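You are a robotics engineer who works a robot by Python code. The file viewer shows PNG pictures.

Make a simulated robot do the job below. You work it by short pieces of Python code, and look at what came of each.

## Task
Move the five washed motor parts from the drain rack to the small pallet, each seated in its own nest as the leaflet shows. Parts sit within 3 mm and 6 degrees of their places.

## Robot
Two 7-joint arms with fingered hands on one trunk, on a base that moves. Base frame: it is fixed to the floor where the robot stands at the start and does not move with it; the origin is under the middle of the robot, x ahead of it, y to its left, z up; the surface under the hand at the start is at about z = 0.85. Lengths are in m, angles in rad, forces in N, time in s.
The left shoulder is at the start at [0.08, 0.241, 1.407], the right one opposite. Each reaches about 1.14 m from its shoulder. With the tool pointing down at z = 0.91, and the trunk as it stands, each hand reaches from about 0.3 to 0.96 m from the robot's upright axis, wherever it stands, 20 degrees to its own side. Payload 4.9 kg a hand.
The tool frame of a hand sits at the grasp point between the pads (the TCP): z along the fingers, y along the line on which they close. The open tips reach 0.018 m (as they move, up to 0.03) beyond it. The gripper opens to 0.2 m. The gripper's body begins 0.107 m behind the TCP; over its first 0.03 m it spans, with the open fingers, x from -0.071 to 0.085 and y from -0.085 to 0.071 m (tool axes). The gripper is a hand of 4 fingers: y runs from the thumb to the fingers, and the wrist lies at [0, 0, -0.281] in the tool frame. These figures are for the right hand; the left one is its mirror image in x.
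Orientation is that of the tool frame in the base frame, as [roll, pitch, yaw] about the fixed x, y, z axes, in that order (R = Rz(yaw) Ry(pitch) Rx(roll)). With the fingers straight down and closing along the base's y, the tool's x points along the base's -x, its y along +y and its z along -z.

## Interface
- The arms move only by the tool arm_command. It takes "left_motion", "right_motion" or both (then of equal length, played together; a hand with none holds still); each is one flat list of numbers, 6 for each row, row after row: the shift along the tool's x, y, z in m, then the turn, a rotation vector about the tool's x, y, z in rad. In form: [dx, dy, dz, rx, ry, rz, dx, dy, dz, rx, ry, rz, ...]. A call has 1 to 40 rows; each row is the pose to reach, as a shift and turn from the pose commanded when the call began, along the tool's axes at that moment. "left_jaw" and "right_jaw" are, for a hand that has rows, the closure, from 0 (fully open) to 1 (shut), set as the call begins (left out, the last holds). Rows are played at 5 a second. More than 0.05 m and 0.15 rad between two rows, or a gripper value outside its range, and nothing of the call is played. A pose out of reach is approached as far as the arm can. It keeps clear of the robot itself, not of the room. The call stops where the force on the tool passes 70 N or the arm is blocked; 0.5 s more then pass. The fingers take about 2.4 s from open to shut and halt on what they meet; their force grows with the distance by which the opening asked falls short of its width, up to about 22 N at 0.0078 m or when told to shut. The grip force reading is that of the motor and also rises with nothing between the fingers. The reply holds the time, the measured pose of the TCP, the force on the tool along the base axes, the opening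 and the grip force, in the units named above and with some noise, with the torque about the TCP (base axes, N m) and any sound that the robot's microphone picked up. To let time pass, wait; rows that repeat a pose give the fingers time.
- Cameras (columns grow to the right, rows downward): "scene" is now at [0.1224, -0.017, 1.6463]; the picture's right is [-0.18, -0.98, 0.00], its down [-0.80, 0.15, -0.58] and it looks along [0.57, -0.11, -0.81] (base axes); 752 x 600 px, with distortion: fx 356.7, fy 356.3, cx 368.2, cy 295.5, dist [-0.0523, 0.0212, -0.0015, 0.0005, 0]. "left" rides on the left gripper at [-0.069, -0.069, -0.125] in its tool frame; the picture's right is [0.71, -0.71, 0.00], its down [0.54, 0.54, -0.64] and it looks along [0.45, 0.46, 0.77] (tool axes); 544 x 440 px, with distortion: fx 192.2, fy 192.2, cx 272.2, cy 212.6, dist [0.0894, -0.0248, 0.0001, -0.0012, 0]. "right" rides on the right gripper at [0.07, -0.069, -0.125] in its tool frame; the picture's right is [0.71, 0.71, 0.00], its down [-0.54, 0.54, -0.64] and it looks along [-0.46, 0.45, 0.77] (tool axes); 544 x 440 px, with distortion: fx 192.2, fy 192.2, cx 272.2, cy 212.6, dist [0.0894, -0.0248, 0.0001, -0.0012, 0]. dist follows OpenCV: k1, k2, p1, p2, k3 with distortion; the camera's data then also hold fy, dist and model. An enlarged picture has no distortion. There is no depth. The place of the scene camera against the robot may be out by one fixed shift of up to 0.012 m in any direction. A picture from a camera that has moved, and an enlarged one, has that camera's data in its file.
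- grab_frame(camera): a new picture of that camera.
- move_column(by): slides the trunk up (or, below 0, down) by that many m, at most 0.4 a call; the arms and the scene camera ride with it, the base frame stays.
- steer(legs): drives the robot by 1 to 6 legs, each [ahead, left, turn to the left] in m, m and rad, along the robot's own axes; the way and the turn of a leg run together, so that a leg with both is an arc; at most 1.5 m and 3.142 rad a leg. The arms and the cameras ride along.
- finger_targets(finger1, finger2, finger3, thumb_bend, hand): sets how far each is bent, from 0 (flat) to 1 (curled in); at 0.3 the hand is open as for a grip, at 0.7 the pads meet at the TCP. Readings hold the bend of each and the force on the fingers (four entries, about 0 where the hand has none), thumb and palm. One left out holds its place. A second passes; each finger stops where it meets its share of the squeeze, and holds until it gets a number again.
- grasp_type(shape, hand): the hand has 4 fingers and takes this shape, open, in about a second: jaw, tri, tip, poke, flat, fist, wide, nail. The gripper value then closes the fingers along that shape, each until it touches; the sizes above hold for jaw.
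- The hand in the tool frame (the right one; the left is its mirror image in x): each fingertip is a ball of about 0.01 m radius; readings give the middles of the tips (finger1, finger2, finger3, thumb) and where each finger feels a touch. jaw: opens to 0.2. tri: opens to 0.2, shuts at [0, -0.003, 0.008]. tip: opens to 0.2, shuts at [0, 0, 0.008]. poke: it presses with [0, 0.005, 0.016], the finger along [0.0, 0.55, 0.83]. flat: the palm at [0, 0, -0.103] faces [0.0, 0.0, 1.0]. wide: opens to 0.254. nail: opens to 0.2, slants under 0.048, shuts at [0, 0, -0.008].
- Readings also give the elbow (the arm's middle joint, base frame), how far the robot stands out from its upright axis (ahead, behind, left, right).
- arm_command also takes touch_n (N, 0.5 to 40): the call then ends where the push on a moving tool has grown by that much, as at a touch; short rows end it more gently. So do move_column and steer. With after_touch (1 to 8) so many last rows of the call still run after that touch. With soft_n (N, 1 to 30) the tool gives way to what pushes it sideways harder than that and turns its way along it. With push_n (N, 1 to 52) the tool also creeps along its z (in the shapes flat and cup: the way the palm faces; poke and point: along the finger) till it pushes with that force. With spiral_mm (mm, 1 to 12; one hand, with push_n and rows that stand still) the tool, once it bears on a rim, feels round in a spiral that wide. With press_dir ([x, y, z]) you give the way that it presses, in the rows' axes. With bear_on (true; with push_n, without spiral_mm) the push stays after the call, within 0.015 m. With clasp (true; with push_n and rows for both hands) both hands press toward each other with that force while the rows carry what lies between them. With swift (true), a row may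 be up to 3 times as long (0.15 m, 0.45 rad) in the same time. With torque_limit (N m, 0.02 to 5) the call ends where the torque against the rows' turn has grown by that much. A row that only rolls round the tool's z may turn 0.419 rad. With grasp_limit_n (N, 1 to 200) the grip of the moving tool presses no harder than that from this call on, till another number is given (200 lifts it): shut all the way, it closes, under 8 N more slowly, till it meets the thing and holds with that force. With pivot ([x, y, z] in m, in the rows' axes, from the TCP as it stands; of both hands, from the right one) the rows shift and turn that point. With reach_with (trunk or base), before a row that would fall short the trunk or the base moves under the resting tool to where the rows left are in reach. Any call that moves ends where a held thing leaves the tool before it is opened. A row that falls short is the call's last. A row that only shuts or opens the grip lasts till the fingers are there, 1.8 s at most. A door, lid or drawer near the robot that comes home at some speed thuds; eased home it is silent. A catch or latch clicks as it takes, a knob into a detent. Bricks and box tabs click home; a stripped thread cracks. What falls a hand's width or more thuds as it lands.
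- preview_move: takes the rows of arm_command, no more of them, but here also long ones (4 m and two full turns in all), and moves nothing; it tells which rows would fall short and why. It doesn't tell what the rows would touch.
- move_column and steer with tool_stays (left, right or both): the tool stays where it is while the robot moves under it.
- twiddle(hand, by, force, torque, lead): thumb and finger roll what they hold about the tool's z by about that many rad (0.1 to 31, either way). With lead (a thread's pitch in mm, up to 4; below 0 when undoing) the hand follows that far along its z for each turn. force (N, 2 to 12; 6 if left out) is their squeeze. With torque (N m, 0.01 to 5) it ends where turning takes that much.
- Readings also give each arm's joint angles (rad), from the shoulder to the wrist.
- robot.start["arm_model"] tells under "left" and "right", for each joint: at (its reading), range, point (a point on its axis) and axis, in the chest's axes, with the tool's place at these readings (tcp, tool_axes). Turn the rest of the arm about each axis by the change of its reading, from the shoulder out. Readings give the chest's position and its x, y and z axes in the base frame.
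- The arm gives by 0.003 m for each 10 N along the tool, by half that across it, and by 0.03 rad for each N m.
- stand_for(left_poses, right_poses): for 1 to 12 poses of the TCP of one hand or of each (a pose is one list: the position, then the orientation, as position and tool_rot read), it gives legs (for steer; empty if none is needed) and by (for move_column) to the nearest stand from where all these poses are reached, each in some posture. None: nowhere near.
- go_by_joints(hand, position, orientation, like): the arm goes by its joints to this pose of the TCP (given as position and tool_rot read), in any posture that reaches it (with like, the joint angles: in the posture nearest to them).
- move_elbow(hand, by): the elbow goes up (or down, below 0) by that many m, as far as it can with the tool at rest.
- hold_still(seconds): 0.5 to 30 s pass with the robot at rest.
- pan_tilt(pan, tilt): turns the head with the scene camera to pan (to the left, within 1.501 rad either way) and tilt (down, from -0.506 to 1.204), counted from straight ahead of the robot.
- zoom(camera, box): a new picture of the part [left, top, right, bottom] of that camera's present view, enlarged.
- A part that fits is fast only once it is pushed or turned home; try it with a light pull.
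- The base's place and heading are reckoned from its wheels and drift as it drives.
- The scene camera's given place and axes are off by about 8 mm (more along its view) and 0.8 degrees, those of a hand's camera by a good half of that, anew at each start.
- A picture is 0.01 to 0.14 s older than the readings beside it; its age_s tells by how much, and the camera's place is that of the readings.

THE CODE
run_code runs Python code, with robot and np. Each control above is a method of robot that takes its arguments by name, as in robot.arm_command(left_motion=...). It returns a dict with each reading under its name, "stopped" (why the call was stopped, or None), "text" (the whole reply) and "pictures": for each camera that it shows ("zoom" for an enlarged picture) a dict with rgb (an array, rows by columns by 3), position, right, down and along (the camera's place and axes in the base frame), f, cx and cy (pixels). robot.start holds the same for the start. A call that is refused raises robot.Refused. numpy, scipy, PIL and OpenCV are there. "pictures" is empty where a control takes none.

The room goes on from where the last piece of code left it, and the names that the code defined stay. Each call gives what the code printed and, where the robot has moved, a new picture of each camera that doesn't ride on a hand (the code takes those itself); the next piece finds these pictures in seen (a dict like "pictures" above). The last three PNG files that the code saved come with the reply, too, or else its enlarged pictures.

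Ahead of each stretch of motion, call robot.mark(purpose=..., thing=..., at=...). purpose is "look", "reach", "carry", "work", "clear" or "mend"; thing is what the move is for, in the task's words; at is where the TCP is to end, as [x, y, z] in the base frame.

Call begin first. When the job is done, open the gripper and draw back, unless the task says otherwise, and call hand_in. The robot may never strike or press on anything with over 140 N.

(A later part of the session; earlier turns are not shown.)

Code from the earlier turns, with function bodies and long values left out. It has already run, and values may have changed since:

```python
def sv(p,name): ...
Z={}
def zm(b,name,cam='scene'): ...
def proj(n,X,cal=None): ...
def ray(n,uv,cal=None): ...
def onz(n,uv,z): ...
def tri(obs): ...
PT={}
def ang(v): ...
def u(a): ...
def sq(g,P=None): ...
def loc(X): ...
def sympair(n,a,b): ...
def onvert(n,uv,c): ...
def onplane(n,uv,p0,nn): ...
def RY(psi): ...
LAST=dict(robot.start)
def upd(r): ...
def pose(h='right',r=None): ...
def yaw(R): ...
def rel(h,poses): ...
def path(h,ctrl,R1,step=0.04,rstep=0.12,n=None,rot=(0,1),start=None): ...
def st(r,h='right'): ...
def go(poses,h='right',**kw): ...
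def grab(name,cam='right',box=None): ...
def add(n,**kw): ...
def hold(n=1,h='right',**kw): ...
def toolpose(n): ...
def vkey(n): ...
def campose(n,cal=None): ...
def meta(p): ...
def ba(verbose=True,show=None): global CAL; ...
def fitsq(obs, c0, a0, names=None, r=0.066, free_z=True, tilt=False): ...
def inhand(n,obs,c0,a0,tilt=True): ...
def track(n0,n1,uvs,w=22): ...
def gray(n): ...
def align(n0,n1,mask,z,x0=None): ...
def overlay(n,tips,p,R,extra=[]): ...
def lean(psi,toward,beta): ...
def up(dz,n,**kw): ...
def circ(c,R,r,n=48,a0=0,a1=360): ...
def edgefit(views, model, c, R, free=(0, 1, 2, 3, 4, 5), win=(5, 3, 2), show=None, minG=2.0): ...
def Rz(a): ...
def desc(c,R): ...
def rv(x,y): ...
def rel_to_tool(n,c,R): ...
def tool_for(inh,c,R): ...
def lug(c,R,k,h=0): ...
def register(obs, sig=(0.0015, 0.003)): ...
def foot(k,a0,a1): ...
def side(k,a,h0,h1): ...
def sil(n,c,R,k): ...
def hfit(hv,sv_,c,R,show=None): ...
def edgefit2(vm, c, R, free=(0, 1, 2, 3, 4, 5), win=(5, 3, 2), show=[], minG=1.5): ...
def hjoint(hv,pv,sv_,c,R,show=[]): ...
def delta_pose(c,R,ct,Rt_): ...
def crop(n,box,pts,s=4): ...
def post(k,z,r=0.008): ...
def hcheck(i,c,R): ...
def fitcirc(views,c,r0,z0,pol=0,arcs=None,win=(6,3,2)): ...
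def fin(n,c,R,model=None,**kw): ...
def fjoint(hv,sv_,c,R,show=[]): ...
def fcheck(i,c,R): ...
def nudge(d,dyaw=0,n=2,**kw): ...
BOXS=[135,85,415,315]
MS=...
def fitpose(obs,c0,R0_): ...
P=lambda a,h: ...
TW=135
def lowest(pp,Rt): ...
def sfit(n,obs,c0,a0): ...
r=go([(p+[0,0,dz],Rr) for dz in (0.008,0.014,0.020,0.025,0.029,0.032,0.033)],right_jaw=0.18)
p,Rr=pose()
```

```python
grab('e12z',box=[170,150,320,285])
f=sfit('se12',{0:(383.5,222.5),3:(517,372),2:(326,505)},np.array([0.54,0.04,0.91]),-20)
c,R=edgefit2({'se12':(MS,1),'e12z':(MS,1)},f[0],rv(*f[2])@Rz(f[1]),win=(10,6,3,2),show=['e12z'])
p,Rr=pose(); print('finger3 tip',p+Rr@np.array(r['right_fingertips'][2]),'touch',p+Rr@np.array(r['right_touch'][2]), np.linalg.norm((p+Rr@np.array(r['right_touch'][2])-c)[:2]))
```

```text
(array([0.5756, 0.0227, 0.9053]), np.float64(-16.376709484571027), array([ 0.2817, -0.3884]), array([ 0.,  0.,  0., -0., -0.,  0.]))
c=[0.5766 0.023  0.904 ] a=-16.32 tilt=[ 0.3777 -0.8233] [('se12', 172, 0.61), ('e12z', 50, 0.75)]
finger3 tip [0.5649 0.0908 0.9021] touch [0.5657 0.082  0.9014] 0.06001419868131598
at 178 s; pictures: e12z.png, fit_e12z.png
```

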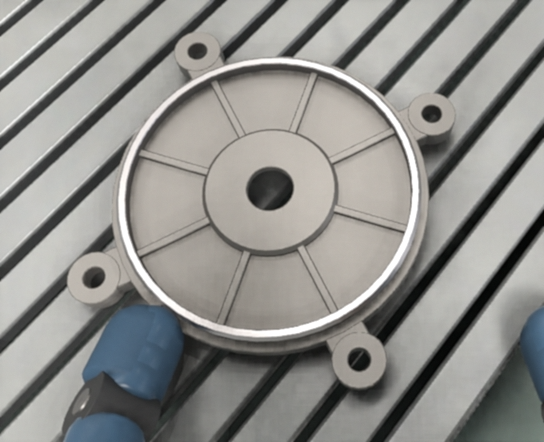

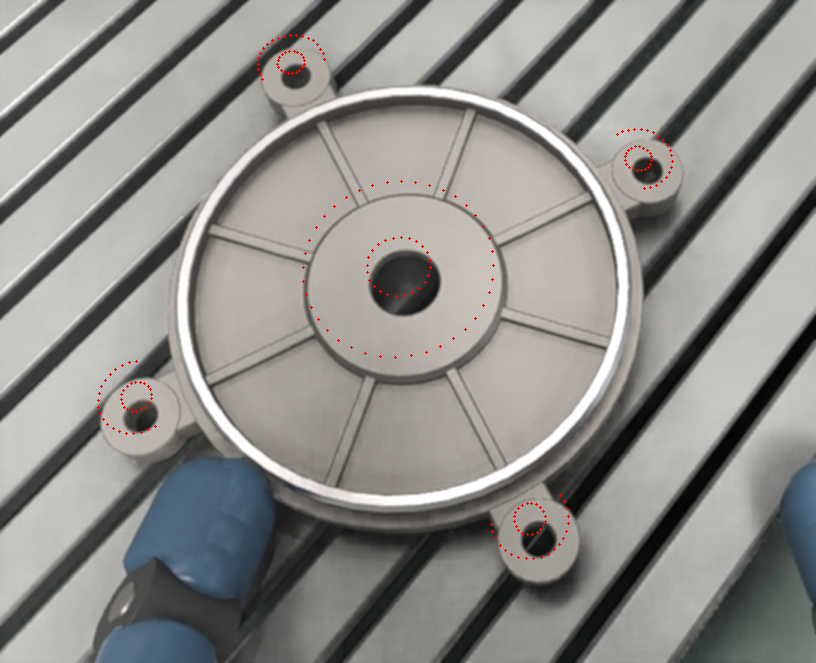

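```python
import inspect
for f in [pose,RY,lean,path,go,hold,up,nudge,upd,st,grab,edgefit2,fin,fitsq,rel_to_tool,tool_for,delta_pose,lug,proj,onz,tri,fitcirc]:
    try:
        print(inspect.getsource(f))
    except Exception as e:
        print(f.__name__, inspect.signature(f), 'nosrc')
print(PT)
print(type(MS), np.shape(MS) if not isinstance(MS,(list,tuple)) else [np.shape(m) for m in MS])
```

```text
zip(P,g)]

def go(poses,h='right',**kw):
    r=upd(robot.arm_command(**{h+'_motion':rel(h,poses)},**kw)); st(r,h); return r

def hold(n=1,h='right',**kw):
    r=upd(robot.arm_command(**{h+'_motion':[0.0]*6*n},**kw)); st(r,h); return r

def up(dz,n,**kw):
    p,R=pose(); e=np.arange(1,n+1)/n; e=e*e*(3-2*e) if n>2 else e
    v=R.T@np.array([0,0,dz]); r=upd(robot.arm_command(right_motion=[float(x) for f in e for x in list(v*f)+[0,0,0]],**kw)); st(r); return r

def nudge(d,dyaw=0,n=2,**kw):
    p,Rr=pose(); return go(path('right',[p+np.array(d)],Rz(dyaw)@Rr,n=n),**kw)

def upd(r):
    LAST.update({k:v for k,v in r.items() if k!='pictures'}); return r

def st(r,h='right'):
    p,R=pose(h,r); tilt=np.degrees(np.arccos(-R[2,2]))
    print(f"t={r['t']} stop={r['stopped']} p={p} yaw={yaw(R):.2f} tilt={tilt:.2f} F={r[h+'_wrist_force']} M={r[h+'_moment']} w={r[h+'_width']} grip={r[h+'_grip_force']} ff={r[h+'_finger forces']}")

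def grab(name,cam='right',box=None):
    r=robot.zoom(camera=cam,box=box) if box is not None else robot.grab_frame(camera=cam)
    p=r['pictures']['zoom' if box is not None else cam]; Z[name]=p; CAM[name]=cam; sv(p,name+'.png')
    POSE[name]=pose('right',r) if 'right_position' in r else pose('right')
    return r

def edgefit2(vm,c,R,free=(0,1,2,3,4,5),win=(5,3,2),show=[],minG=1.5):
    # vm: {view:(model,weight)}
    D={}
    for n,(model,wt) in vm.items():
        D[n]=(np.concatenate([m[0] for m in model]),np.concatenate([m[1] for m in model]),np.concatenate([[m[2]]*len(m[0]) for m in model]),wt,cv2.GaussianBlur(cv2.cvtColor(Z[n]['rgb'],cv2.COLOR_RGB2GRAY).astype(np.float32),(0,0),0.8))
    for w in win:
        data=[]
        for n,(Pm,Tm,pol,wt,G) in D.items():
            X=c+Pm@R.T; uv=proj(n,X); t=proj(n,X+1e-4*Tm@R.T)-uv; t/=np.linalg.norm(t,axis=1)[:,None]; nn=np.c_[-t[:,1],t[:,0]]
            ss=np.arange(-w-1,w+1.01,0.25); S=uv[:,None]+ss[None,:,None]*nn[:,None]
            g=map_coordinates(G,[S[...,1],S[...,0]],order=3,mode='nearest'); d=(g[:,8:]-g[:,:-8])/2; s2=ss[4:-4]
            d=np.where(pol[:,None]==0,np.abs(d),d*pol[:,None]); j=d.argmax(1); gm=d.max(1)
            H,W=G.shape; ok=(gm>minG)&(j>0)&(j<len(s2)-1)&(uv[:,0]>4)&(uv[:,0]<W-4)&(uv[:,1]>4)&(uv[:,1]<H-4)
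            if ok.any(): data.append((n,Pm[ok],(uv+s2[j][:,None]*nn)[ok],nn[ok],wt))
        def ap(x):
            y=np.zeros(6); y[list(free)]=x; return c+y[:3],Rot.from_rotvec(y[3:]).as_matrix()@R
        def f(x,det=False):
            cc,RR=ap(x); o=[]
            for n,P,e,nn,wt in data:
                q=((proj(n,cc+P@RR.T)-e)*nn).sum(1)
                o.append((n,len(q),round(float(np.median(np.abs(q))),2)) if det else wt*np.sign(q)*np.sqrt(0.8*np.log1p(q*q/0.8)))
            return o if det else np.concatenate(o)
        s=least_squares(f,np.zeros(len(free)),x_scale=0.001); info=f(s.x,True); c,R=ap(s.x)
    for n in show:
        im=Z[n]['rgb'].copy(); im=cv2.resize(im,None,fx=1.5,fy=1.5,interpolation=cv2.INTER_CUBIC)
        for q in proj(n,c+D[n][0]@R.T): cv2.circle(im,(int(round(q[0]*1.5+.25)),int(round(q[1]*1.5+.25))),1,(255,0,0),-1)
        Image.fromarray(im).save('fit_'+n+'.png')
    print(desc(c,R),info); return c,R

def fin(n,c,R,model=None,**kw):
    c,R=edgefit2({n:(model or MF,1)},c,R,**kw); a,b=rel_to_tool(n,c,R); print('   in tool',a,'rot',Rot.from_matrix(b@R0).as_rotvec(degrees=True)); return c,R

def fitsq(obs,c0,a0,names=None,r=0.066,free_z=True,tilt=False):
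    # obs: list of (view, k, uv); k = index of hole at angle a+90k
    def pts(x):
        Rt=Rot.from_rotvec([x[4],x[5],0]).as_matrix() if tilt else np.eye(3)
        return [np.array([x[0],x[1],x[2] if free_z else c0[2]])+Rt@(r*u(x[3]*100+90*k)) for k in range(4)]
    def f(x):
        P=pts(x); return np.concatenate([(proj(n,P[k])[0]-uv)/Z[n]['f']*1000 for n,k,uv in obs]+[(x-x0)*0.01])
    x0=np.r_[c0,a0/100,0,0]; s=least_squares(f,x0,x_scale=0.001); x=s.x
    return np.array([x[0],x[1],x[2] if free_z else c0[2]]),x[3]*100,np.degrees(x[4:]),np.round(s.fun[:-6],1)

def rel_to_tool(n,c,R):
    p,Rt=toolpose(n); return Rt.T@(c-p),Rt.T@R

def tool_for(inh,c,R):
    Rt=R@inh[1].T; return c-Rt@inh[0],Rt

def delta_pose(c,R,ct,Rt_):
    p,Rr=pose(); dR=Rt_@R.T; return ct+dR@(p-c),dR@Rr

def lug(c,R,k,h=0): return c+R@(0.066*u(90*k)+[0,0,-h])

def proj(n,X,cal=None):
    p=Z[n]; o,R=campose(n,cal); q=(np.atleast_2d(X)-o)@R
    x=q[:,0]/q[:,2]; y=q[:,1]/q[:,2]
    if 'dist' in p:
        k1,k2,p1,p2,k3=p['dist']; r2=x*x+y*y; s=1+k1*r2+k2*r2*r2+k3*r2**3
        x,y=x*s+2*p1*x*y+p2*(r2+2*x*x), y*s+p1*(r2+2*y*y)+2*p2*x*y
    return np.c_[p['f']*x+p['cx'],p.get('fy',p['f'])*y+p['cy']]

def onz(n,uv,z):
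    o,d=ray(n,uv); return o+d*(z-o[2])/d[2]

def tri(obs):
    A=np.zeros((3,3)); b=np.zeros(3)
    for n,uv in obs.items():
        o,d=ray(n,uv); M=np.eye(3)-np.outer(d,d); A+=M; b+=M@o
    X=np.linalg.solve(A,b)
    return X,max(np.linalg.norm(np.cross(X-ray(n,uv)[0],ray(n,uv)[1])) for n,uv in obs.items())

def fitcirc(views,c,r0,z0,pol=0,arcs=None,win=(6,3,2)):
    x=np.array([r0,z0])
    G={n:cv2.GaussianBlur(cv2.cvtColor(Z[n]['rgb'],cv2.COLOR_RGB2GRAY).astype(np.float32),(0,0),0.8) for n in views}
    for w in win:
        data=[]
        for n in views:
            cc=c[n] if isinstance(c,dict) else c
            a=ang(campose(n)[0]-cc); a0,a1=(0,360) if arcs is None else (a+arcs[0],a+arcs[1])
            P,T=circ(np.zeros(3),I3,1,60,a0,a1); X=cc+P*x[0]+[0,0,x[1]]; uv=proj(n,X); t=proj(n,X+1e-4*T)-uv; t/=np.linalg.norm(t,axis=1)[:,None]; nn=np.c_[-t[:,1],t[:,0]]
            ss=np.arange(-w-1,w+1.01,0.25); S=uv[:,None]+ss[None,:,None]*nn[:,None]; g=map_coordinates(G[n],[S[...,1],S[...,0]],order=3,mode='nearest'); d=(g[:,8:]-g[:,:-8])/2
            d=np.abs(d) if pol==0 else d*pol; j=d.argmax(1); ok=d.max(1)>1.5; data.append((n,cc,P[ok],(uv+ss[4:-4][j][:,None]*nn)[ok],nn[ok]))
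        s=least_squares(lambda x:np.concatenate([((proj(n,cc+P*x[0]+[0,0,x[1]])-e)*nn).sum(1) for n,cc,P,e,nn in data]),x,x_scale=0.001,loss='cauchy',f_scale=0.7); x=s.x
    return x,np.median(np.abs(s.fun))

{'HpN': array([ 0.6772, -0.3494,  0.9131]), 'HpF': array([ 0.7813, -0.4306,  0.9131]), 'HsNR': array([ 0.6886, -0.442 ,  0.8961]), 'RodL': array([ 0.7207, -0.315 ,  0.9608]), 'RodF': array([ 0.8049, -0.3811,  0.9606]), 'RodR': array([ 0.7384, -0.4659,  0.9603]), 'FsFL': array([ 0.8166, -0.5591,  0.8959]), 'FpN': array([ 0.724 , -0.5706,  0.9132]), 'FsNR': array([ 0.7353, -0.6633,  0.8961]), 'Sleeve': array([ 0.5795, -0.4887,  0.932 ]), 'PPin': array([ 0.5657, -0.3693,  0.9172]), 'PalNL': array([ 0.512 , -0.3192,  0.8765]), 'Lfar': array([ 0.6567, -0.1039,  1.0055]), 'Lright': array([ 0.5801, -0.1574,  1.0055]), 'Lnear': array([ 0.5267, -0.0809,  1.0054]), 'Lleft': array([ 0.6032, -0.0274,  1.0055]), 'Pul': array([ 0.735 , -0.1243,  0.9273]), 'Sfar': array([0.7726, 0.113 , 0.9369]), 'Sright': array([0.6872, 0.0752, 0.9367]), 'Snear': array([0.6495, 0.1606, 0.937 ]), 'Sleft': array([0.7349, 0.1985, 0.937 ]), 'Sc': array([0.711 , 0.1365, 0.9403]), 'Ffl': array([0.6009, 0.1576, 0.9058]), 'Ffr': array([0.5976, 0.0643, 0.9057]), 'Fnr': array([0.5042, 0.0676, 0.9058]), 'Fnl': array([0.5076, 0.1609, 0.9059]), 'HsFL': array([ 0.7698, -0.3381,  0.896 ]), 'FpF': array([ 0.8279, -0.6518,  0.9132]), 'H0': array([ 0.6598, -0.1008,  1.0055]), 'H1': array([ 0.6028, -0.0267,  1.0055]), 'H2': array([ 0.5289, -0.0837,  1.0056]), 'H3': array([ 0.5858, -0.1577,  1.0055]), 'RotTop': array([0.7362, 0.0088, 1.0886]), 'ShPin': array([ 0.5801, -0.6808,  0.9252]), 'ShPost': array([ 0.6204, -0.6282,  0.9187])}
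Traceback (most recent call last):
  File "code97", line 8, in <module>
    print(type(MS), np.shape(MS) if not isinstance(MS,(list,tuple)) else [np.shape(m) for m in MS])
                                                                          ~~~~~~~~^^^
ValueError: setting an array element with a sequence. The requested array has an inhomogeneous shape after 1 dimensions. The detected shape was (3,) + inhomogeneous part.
at 178 s; pictures: none, as the robot has not moved
```

```python
for m in MS: print(len(m[0]), np.round(np.linalg.norm(m[0][:,:2],axis=1).min(),4), np.round(np.linalg.norm(m[0][:,:2],axis=1).max(),4), np.round(m[0][:,2].mean(),4), m[2])
print(list(Z.keys())[-40:])
r=grab('e0','scene'); r=grab('e0h','right')
print(r['text'])
```

```text
40 0.0224 0.0224 0.0032 0
24 0.0075 0.0075 0.0032 0
20 0.0626 0.0694 0.0 1
20 0.0636 0.0745 0.0 0
20 0.0626 0.0694 0.0 1
20 0.0636 0.0745 0.0 0
20 0.0626 0.0694 0.0 1
20 0.0636 0.0745 0.0 0
20 0.0626 0.0694 0.0 1
20 0.0636 0.0745 0.0 0
['ro0z', 'ro0p', 'ro0s', 's16', 's17', 'ro0q', 'ro1', 'sro1', 'ro1z', 'ro2z', 'sro2', 'ro3z', 'sro3', 'ro4z', 'sro4', 'e0', 'se0', 'e1', 'e2', 'e3', 'e4', 'e4p', 'se4', 'e5', 'e5z', 'se5', 'e6z', 'se6', 'e7z', 'se7', 'e8z', 'e9z', 'se9', 'e10', 'se10', 'e11', 'se11', 'e12', 'se12', 'e12z']
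taken
at 178 s; pictures: e0.png, e0h.png
```

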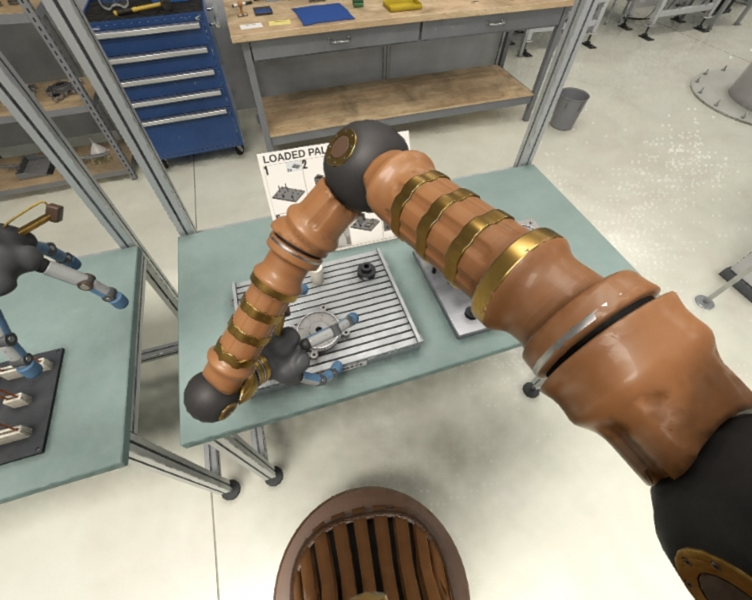

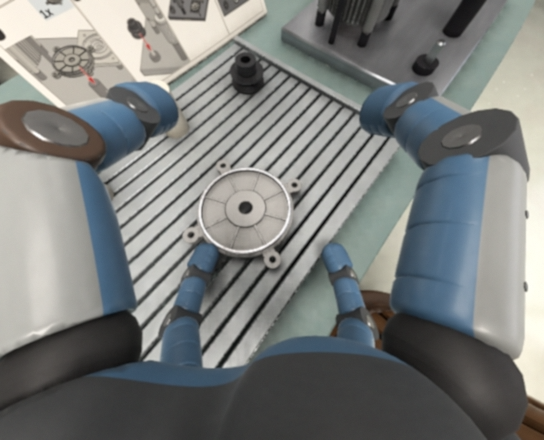

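```python
r=grab('f0z','right',[170,145,320,285]); r=grab('sf0','scene',[270,285,370,375])
print({k:v for k,v in LAST.items() if k.startswith('right')})
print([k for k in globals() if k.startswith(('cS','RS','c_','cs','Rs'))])
```

```text
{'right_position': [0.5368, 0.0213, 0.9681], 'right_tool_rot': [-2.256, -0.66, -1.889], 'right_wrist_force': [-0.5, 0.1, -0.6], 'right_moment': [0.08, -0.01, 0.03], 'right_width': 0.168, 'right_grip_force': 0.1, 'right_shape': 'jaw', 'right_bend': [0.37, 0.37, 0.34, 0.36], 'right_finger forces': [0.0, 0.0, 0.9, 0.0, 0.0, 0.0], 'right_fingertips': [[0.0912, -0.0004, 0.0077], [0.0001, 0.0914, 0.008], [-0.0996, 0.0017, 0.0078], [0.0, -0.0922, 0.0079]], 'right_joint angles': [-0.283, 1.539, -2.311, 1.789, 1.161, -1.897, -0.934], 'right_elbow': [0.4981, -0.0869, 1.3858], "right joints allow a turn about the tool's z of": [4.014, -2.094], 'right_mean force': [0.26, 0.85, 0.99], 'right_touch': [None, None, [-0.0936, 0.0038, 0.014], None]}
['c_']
at 178 s; pictures: f0z.png, sf0.png
```

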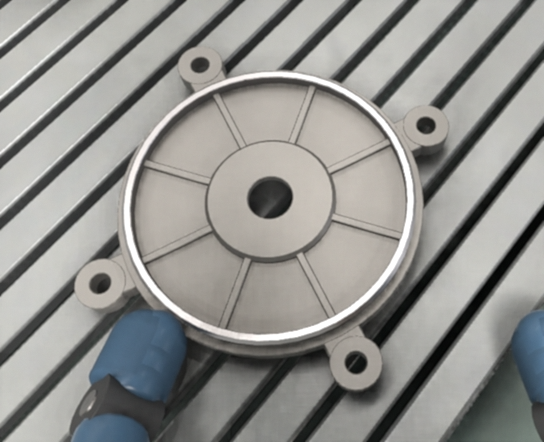

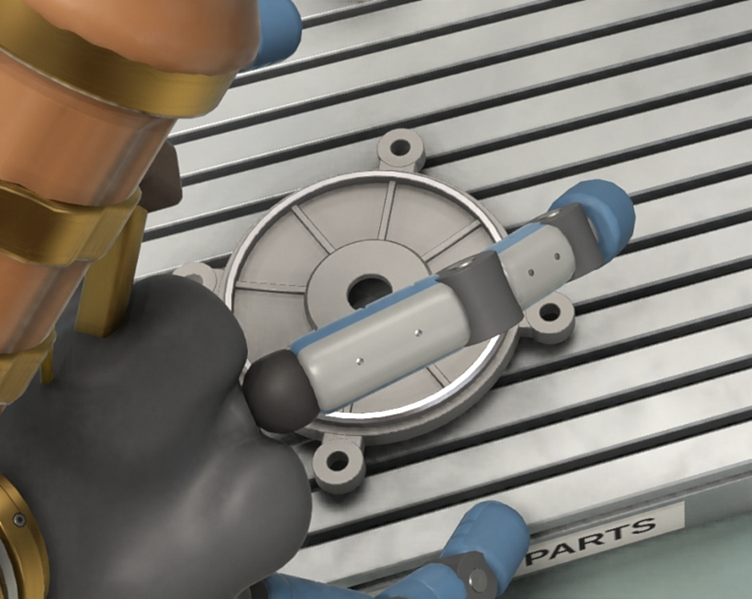

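```python
p,R=pose()
tips=np.array(LAST['right_fingertips']); print(p+tips@R.T)
tc=np.array(LAST['right_touch'][2]); d=R@(tc-tips[2]); print('touch',p+R@tc,'dir',d,np.degrees(np.arcsin(d[2]/np.linalg.norm(d))))
c0=np.array([0.575,0.023,0.905]); Rs0=Rz(-16.3)
cS1,RS1=edgefit2({'f0z':(MS,1)},c0,Rs0,win=(14,8,4,2),show=['f0z'])
cS2,RS2=edgefit2({'sf0':(MS,1)},c0,Rs0,win=(10,5,2),show=['sf0'])
P=path('right',[p+[-0.002,0.008,0.05],[0.56,0.023,1.035],[0.575,0.023,0.985]],RY(28.7),rot=(0.05,0.95))
for q,Rq in P:
    T=q+tips@Rq.T; print(np.round(q,3),'min z',np.round(T[:,2].min(),3),np.round(T[:,:2],3).tolist())
print(robot.preview_move(right_motion=rel('right',P))['text'])
```

```text
[[ 0.5193 -0.0517  1.0204]
 [ 0.4732 -0.0068  0.9083]
 [ 0.5649  0.0908  0.9021]
 [ 0.6108  0.0398  1.0205]]
touch [0.5657 0.082  0.9014] dir [ 0.0007 -0.0088 -0.0007] -4.556381238253304
c=[0.5715 0.0251 0.9063] a=-16.30 tilt=[-0.2229  0.0069] [('f0z', 210, 0.46)]
c=[0.5727 0.0225 0.9106] a=-16.11 tilt=[0.3376 0.001 ] [('sf0', 169, 0.56)]
[0.537 0.021 0.969] min z 0.903 [[0.519, -0.052], [0.473, -0.007], [0.565, 0.091], [0.611, 0.04]]
[0.537 0.022 0.972] min z 0.906 [[0.519, -0.051], [0.473, -0.006], [0.565, 0.091], [0.611, 0.04]]
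[0.537 0.022 0.975] min z 0.91 [[0.519, -0.051], [0.473, -0.005], [0.565, 0.092], [0.611, 0.04]]
[0.537 0.023 0.98 ] min z 0.916 [[0.517, -0.051], [0.471, -0.001], [0.566, 0.094], [0.612, 0.037]]
[0.537 0.024 0.986] min z 0.925 [[0.515, -0.052], [0.47, 0.006], [0.569, 0.096], [0.613, 0.033]]
[0.537 0.025 0.992] min z 0.932 [[0.511, -0.052], [0.468, 0.014], [0.572, 0.099], [0.614, 0.026]]
[0.537 0.026 0.999] min z 0.94 [[0.508, -0.052], [0.467, 0.023], [0.576, 0.101], [0.615, 0.019]]
[0.538 0.026 1.006] min z 0.948 [[0.504, -0.052], [0.467, 0.033], [0.581, 0.103], [0.616, 0.011]]
[0.539 0.027 1.012] min z 0.957 [[0.5, -0.051], [0.468, 0.043], [0.587, 0.104], [0.617, 0.002]]
[0.542 0.027 1.019] min z 0.966 [[0.497, -0.05], [0.471, 0.053], [0.594, 0.103], [0.618, -0.007]]
[0.545 0.027 1.024] min z 0.976 [[0.495, -0.048], [0.476, 0.062], [0.603, 0.102], [0.619, -0.017]]
[0.551 0.025 1.028] min z 0.984 [[0.495, -0.046], [0.483, 0.07], [0.613, 0.098], [0.621, -0.026]]
[0.556 0.024 1.025] min z 0.987 [[0.496, -0.044], [0.492, 0.078], [0.624, 0.094], [0.624, -0.035]]
[0.561 0.024 1.02 ] min z 0.988 [[0.495, -0.04], [0.5, 0.084], [0.633, 0.09], [0.624, -0.042]]
[0.564 0.023 1.014] min z 0.988 [[0.494, -0.036], [0.507, 0.09], [0.64, 0.086], [0.623, -0.047]]
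[0.567 0.023 1.008] min z 0.988 [[0.494, -0.032], [0.514, 0.095], [0.647, 0.082], [0.621, -0.051]]
[0.569 0.023 1.002] min z 0.987 [[0.493, -0.027], [0.52, 0.099], [0.652, 0.078], [0.62, -0.055]]
[0.571 0.023 0.996] min z 0.985 [[0.493, -0.024], [0.525, 0.101], [0.656, 0.075], [0.618, -0.057]]
[0.573 0.023 0.992] min z 0.983 [[0.493, -0.022], [0.528, 0.103], [0.659, 0.073], [0.618, -0.058]]
[0.574 0.023 0.988] min z 0.98 [[0.494, -0.021], [0.53, 0.103], [0.661, 0.072], [0.618, -0.058]]
[0.575 0.023 0.986] min z 0.978 [[0.495, -0.021], [0.531, 0.103], [0.661, 0.072], [0.619, -0.058]]
[0.575 0.023 0.985] min z 0.977 [[0.495, -0.021], [0.531, 0.103], [0.662, 0.072], [0.619, -0.058]]
every row is in reach
right fingertips at the last pose, as now bent (base frame): [[0.495, -0.021, 0.977], [0.532, 0.102, 0.977], [0.655, 0.068, 0.976], [0.619, -0.058, 0.977]]
at 178 s; pictures: scene, fit_f0z.png, fit_sf0.png
```

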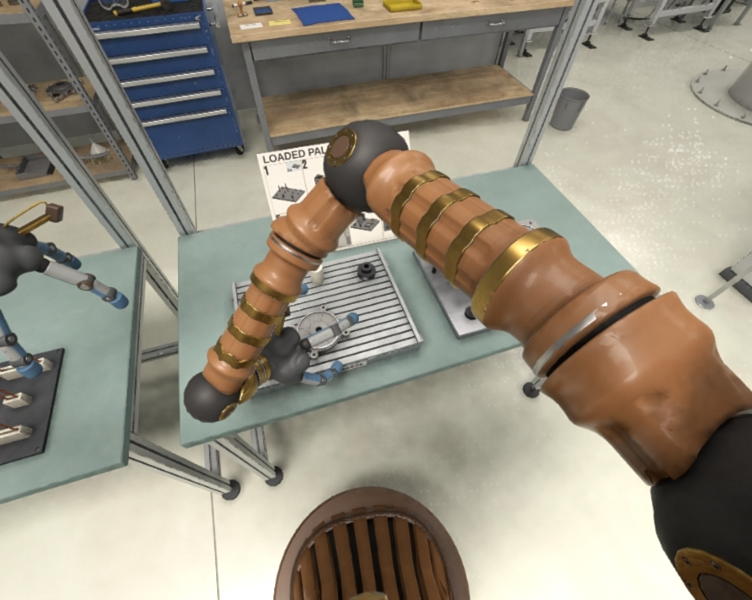

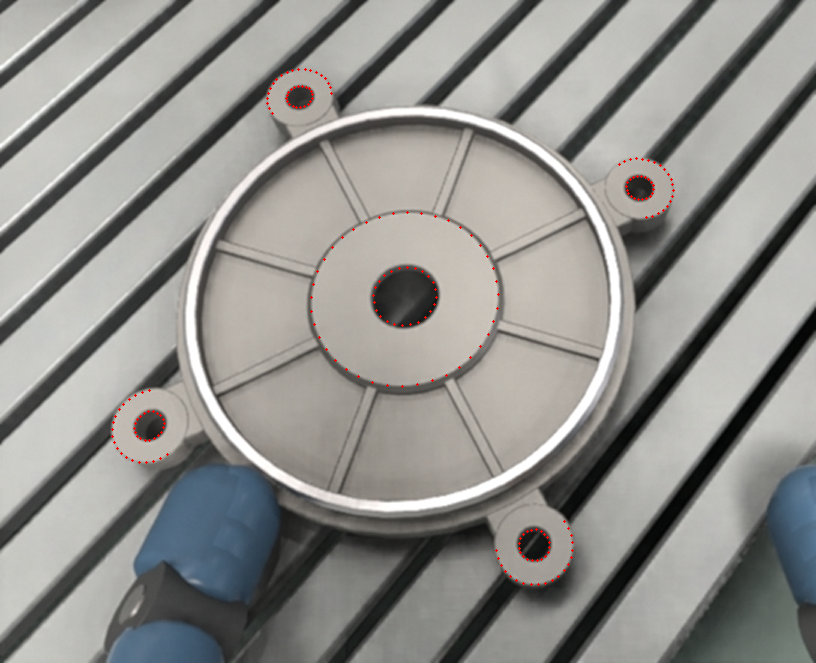

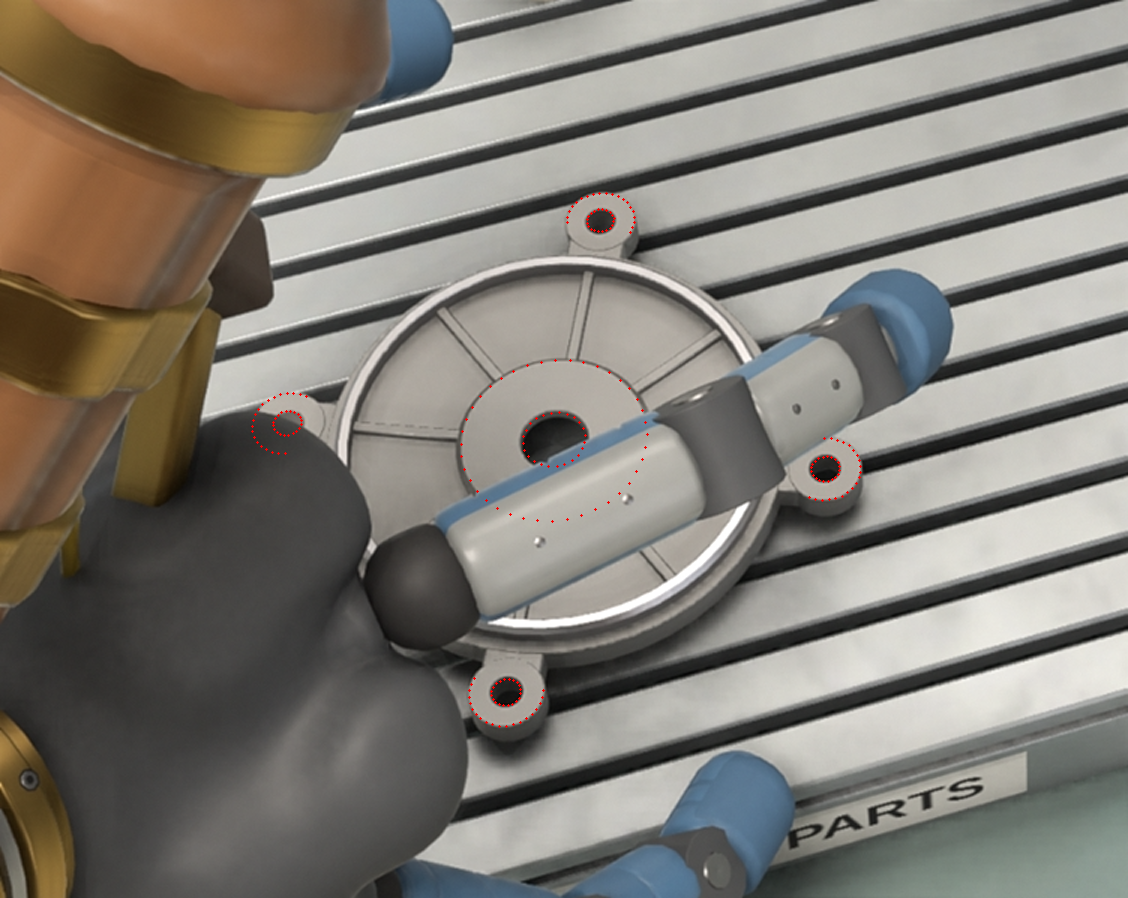

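```python
P=path('right',[p+[-0.002,0.008,0.04],[0.56,0.024,1.0],[0.573,0.024,0.962]],RY(28.7),rot=(0.04,0.97),rstep=0.13)
print(len(P),[round(float((q+tips@Rq.T)[:,2].min()),3) for q,Rq in P])
robot.mark(purpose='mend',thing='end shield',at=[0.573,0.024,0.962])
go(P)
r=grab('f1','right'); r=grab('f1z','right',BOXS); r=grab('sf1','scene',[270,285,370,375])
```

```text
20 [0.903, 0.905, 0.91, 0.917, 0.925, 0.931, 0.938, 0.946, 0.951, 0.954, 0.955, 0.956, 0.957, 0.958, 0.959, 0.959, 0.958, 0.957, 0.955, 0.954]
t=182.1 stop=None p=[0.5735 0.0243 0.9625] yaw=28.80 tilt=0.31 F=[-0.4, -0.8, 1.2] M=[-0.01, -0.03, 0.02] w=0.1638 grip=0.1 ff=[0.0, 0.0, 0.0, 0.0, 0.1, 0.1]
at 182 s; pictures: scene, f1.png, f1z.png, sf1.png
```

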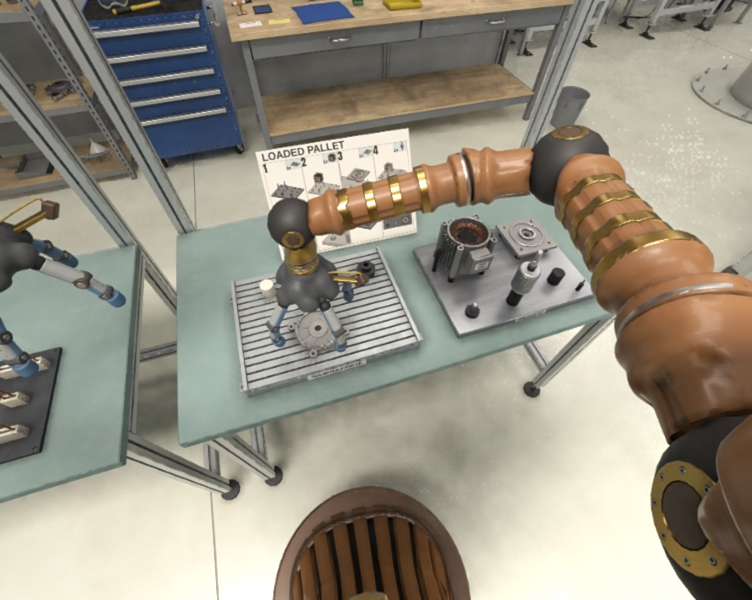

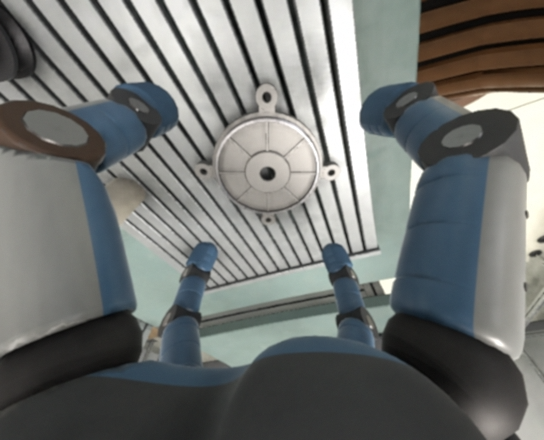

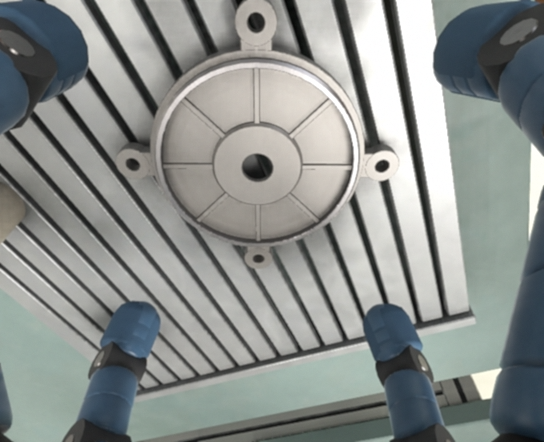

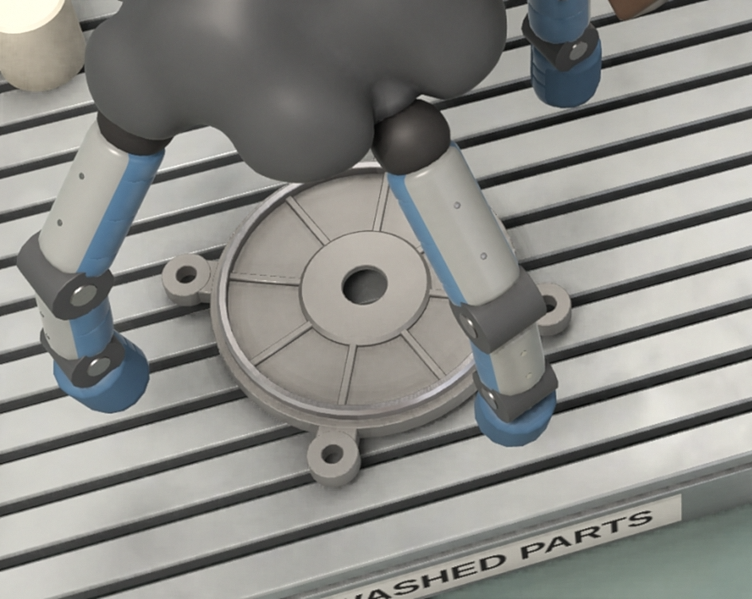

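```python
c0=np.array([0.5725,0.0265,0.909])
cA,RA=fin('f1z',c0,Rs0,model=MS,win=(10,6,3,2),show=['f1z'])
cB,RB=edgefit2({'sf1':(MS,1)},c0,Rs0,win=(14,8,4,2),show=['sf1'])
cC,RC_=edgefit2({'sf1':(MS,1),'f1z':(MS,1)},cA,RA,win=(8,4,2))
```

```text
c=[0.5743 0.0227 0.9081] a=-16.04 tilt=[0.2029 0.2272] [('f1z', 211, 0.44)]
   in tool [-0.0013 -0.0029  0.0544] rot [-0.5534 -0.1071 44.8304]
c=[0.5719 0.0224 0.9116] a=-16.06 tilt=[0.184  0.2007] [('sf1', 161, 0.44)]
c=[0.5742 0.0227 0.9079] a=-16.09 tilt=[ 0.3049 -0.1418] [('sf1', 165, 0.63), ('f1z', 210, 0.39)]
at 182 s; pictures: fit_f1z.png, fit_sf1.png
```

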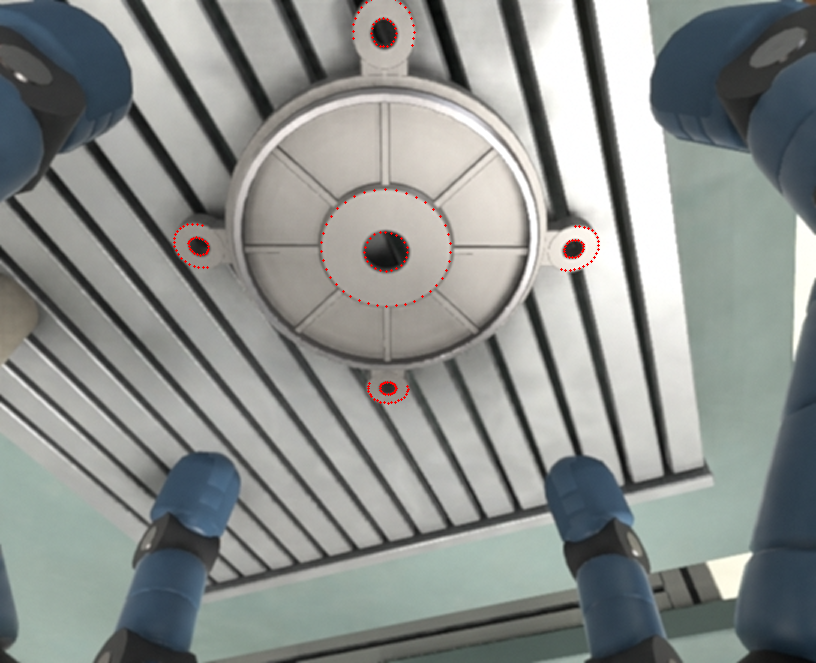

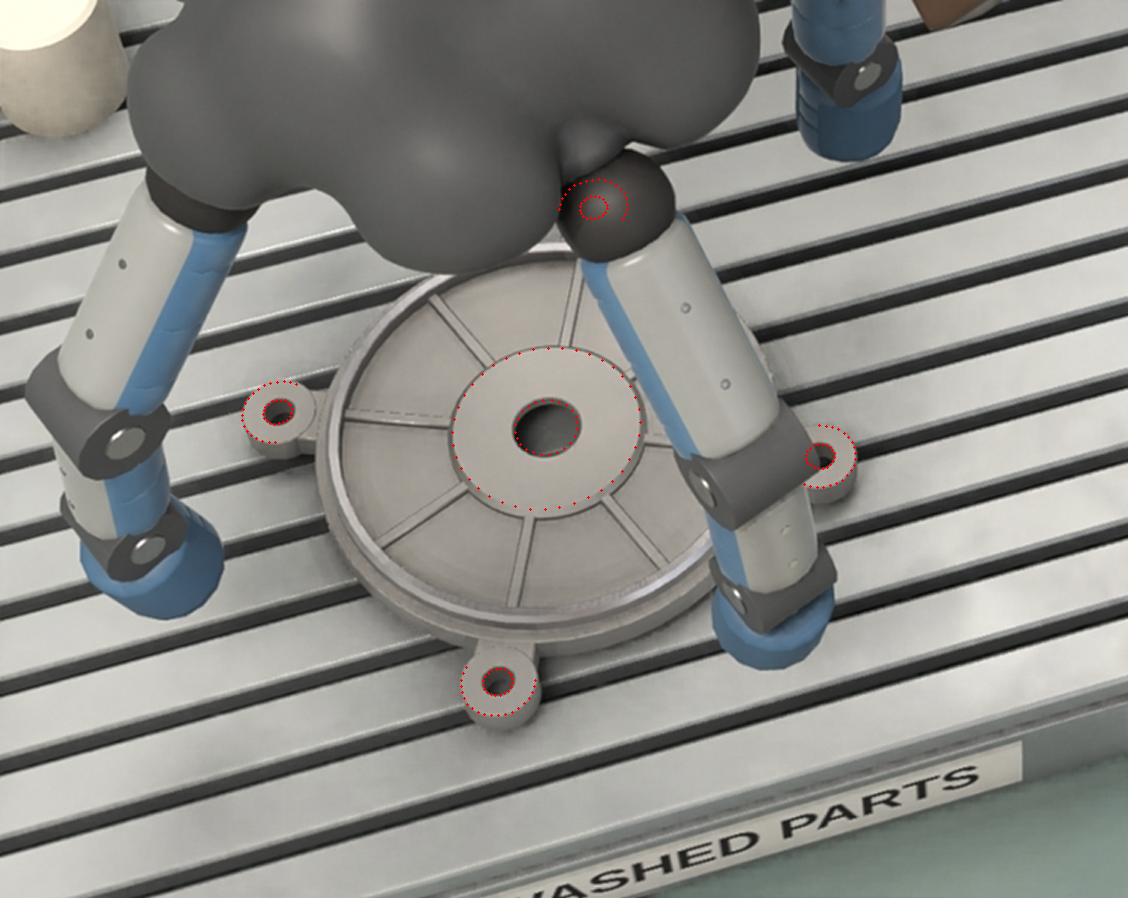

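```python
robot.mark(purpose='reach',thing='end shield',at=[0.5742,0.0227,0.909])
Rg=RY(28.9)
go(path('right',[[0.5742,0.0227,0.94],[0.5742,0.0227,0.9125]],Rg,step=0.016),right_jaw=0.37)
go(path('right',[[0.5742,0.0227,0.9065]],Rg,n=3),touch_n=3.5)
r=grab('f2z','right',BOXS)
cA,RA=fin('f2z',cC,RC_,model=MS,win=(10,6,3,2),show=['f2z'])
print(LAST['right_fingertips'],LAST['right_touch'])
```

```text
t=183.3 stop=None p=[0.573  0.0219 0.9119] yaw=28.74 tilt=0.23 F=[0.9, 1.7, -0.5] M=[0.03, 0.02, 0.0] w=0.117 grip=0.1 ff=[0.0, 0.1, 0.8, 0.0, 0.0, 0.1]
t=184.5 stop=stopped in row 3 (right hand): the force on the tool changed by as much as was asked; the commanded pose now lies on the row's line, as far along as the tool got p=[0.5732 0.0231 0.9105] yaw=28.74 tilt=0.31 F=[-0.5, 0.3, -1.3] M=[0.01, 0.02, -0.01] w=0.1259 grip=0.3 ff=[0.0, 0.1, 0.1, 0.1, 0.0, 0.0]
c=[0.5738 0.0217 0.9083] a=-16.13 tilt=[0.1236 0.0721] [('f2z', 207, 0.42)]
   in tool [ 0.0009 -0.0018  0.002 ] rot [ 0.0854  0.1848 44.9561]
[[0.0737, 0.0001, 0.0078], [-0.0001, 0.0722, 0.0082], [-0.0729, 0.0005, 0.0075], [0.0008, -0.073, 0.0085]] [None, None, [-0.0567, 0.0003, 0.0116], None]
at 185 s; pictures: scene, f2z.png, fit_f2z.png
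```

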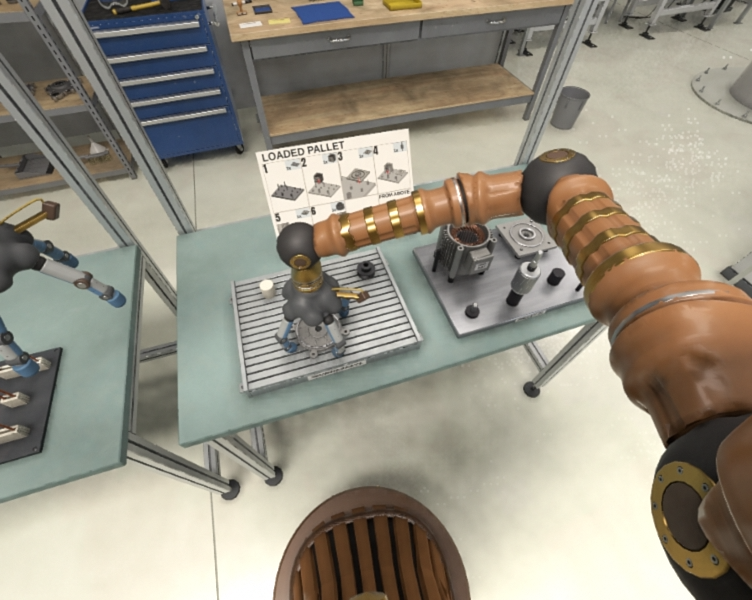

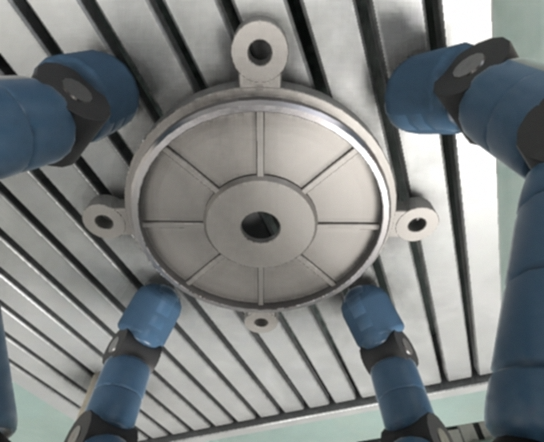

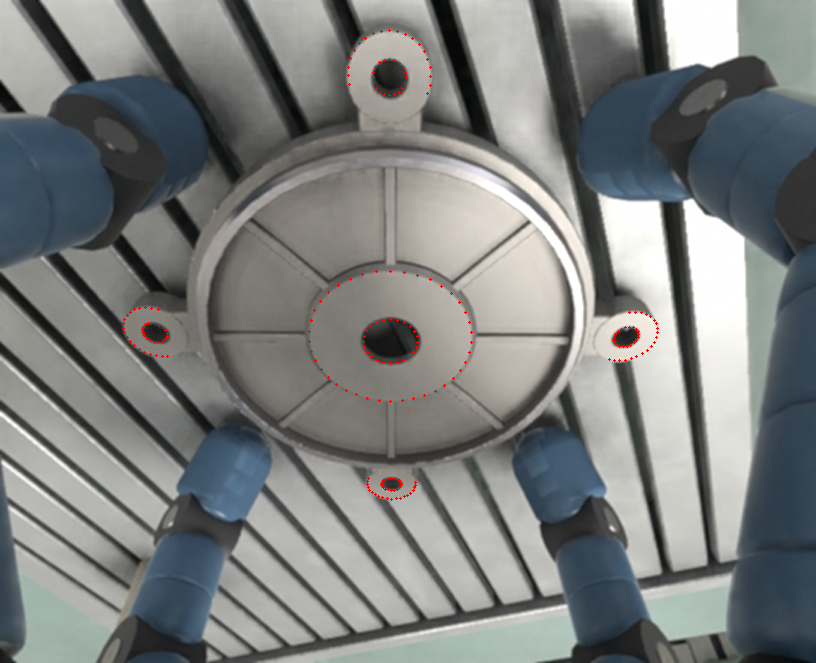

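```python
r=hold(3,push_n=4)
r=hold(2,right_jaw=1,grasp_limit_n=11,push_n=4)
print(LAST['right_fingertips'],LAST['right_touch'])
r=grab('f3z','right',BOXS)
cA,RA=fin('f3z',cA,RA,model=MS,win=(10,6,3,2))
```

```text
t=185.6 stop=None p=[0.573  0.0232 0.9104] yaw=28.80 tilt=0.21 F=[0.4, -1.7, 4.5] M=[-0.12, 0.2, -0.02] w=0.1259 grip=0.0 ff=[4.2, 0.0, 1.0, 0.0, 0.0, 0.0]
t=187.5 stop=None p=[0.5731 0.023  0.9101] yaw=28.80 tilt=0.27 F=[-1.0, 0.5, 4.4] M=[-0.09, 0.04, 0.01] w=0.1051 grip=10.9 ff=[12.3, 10.0, 11.3, 0.0, 8.6, 0.0]
[[0.0617, -0.0001, 0.0078], [0.0007, 0.0618, 0.0082], [-0.0624, -0.001, 0.0081], [0.0003, -0.0635, 0.0079]] [[0.0562, -0.0001, 0.0103], [-0.0003, 0.0552, 0.0075], [-0.0565, -0.0004, 0.0091], [0.0007, -0.0556, 0.0084]]
c=[0.5737 0.0215 0.9082] a=-15.94 tilt=[0.1637 0.037 ] [('f3z', 209, 0.47)]
   in tool [ 0.0009 -0.0019  0.0017] rot [ 0.0857  0.056  44.7414]
at 188 s; pictures: scene, f3z.png
```

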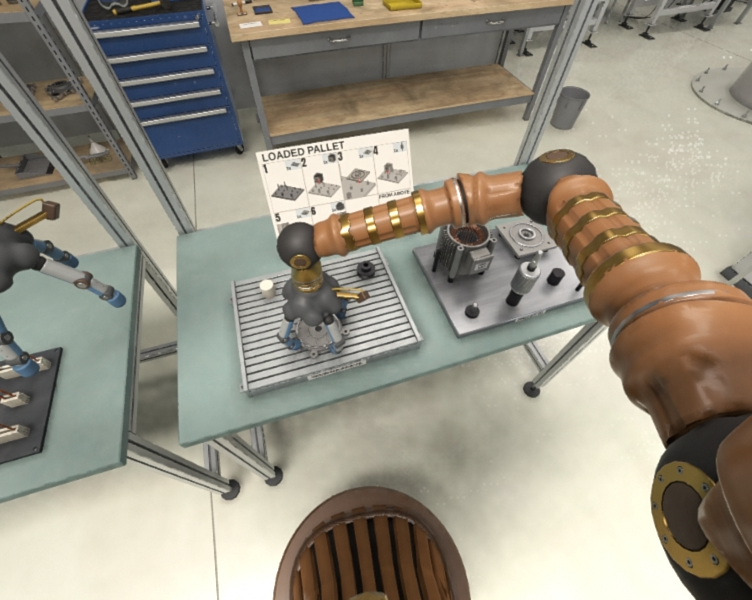

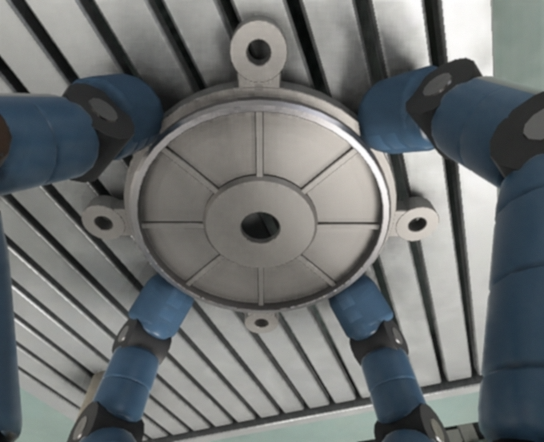

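```python
robot.mark(purpose='carry',thing='end shield',at=[0.6204,-0.6282,0.925])
inh0=rel_to_tool('f3z',cA,RA)
up(0.025,4)
print(LAST['right_fingertips'],LAST['right_touch'])
r=grab('f4z','right',BOXS)
def inhand(n,inh,**kw):
    p,Rt=toolpose(n); return fin(n,p+Rt@inh[0],Rt@inh[1],model=MS,**kw)
cA,RA=inhand('f4z',inh0,win=(10,6,3,2),show=['f4z'])
```

```text
t=188.7 stop=None p=[0.5751 0.0228 0.9335] yaw=28.74 tilt=0.18 F=[-0.1, 0.5, -1.6] M=[-0.01, 0.03, -0.01] w=0.1051 grip=11.0 ff=[9.7, 9.5, 9.9, 0.1, 9.1, 0.1]
[[0.0617, -0.0001, 0.0078], [0.0006, 0.0619, 0.0077], [-0.0624, -0.001, 0.0081], [0.0003, -0.0635, 0.0079]] [[0.0552, 0.0003, 0.0081], [-0.0003, 0.0534, 0.0086], [-0.0553, -0.0007, 0.0084], [0.0, -0.0553, 0.008]]
c=[0.5735 0.0203 0.9328] a=-15.89 tilt=[ 0.2426 -0.0421] [('f4z', 209, 0.43)]
   in tool [ 0.001  -0.002   0.0016] rot [-0.0353  0.1498 44.7206]
at 189 s; pictures: scene, f4z.png, fit_f4z.png
```

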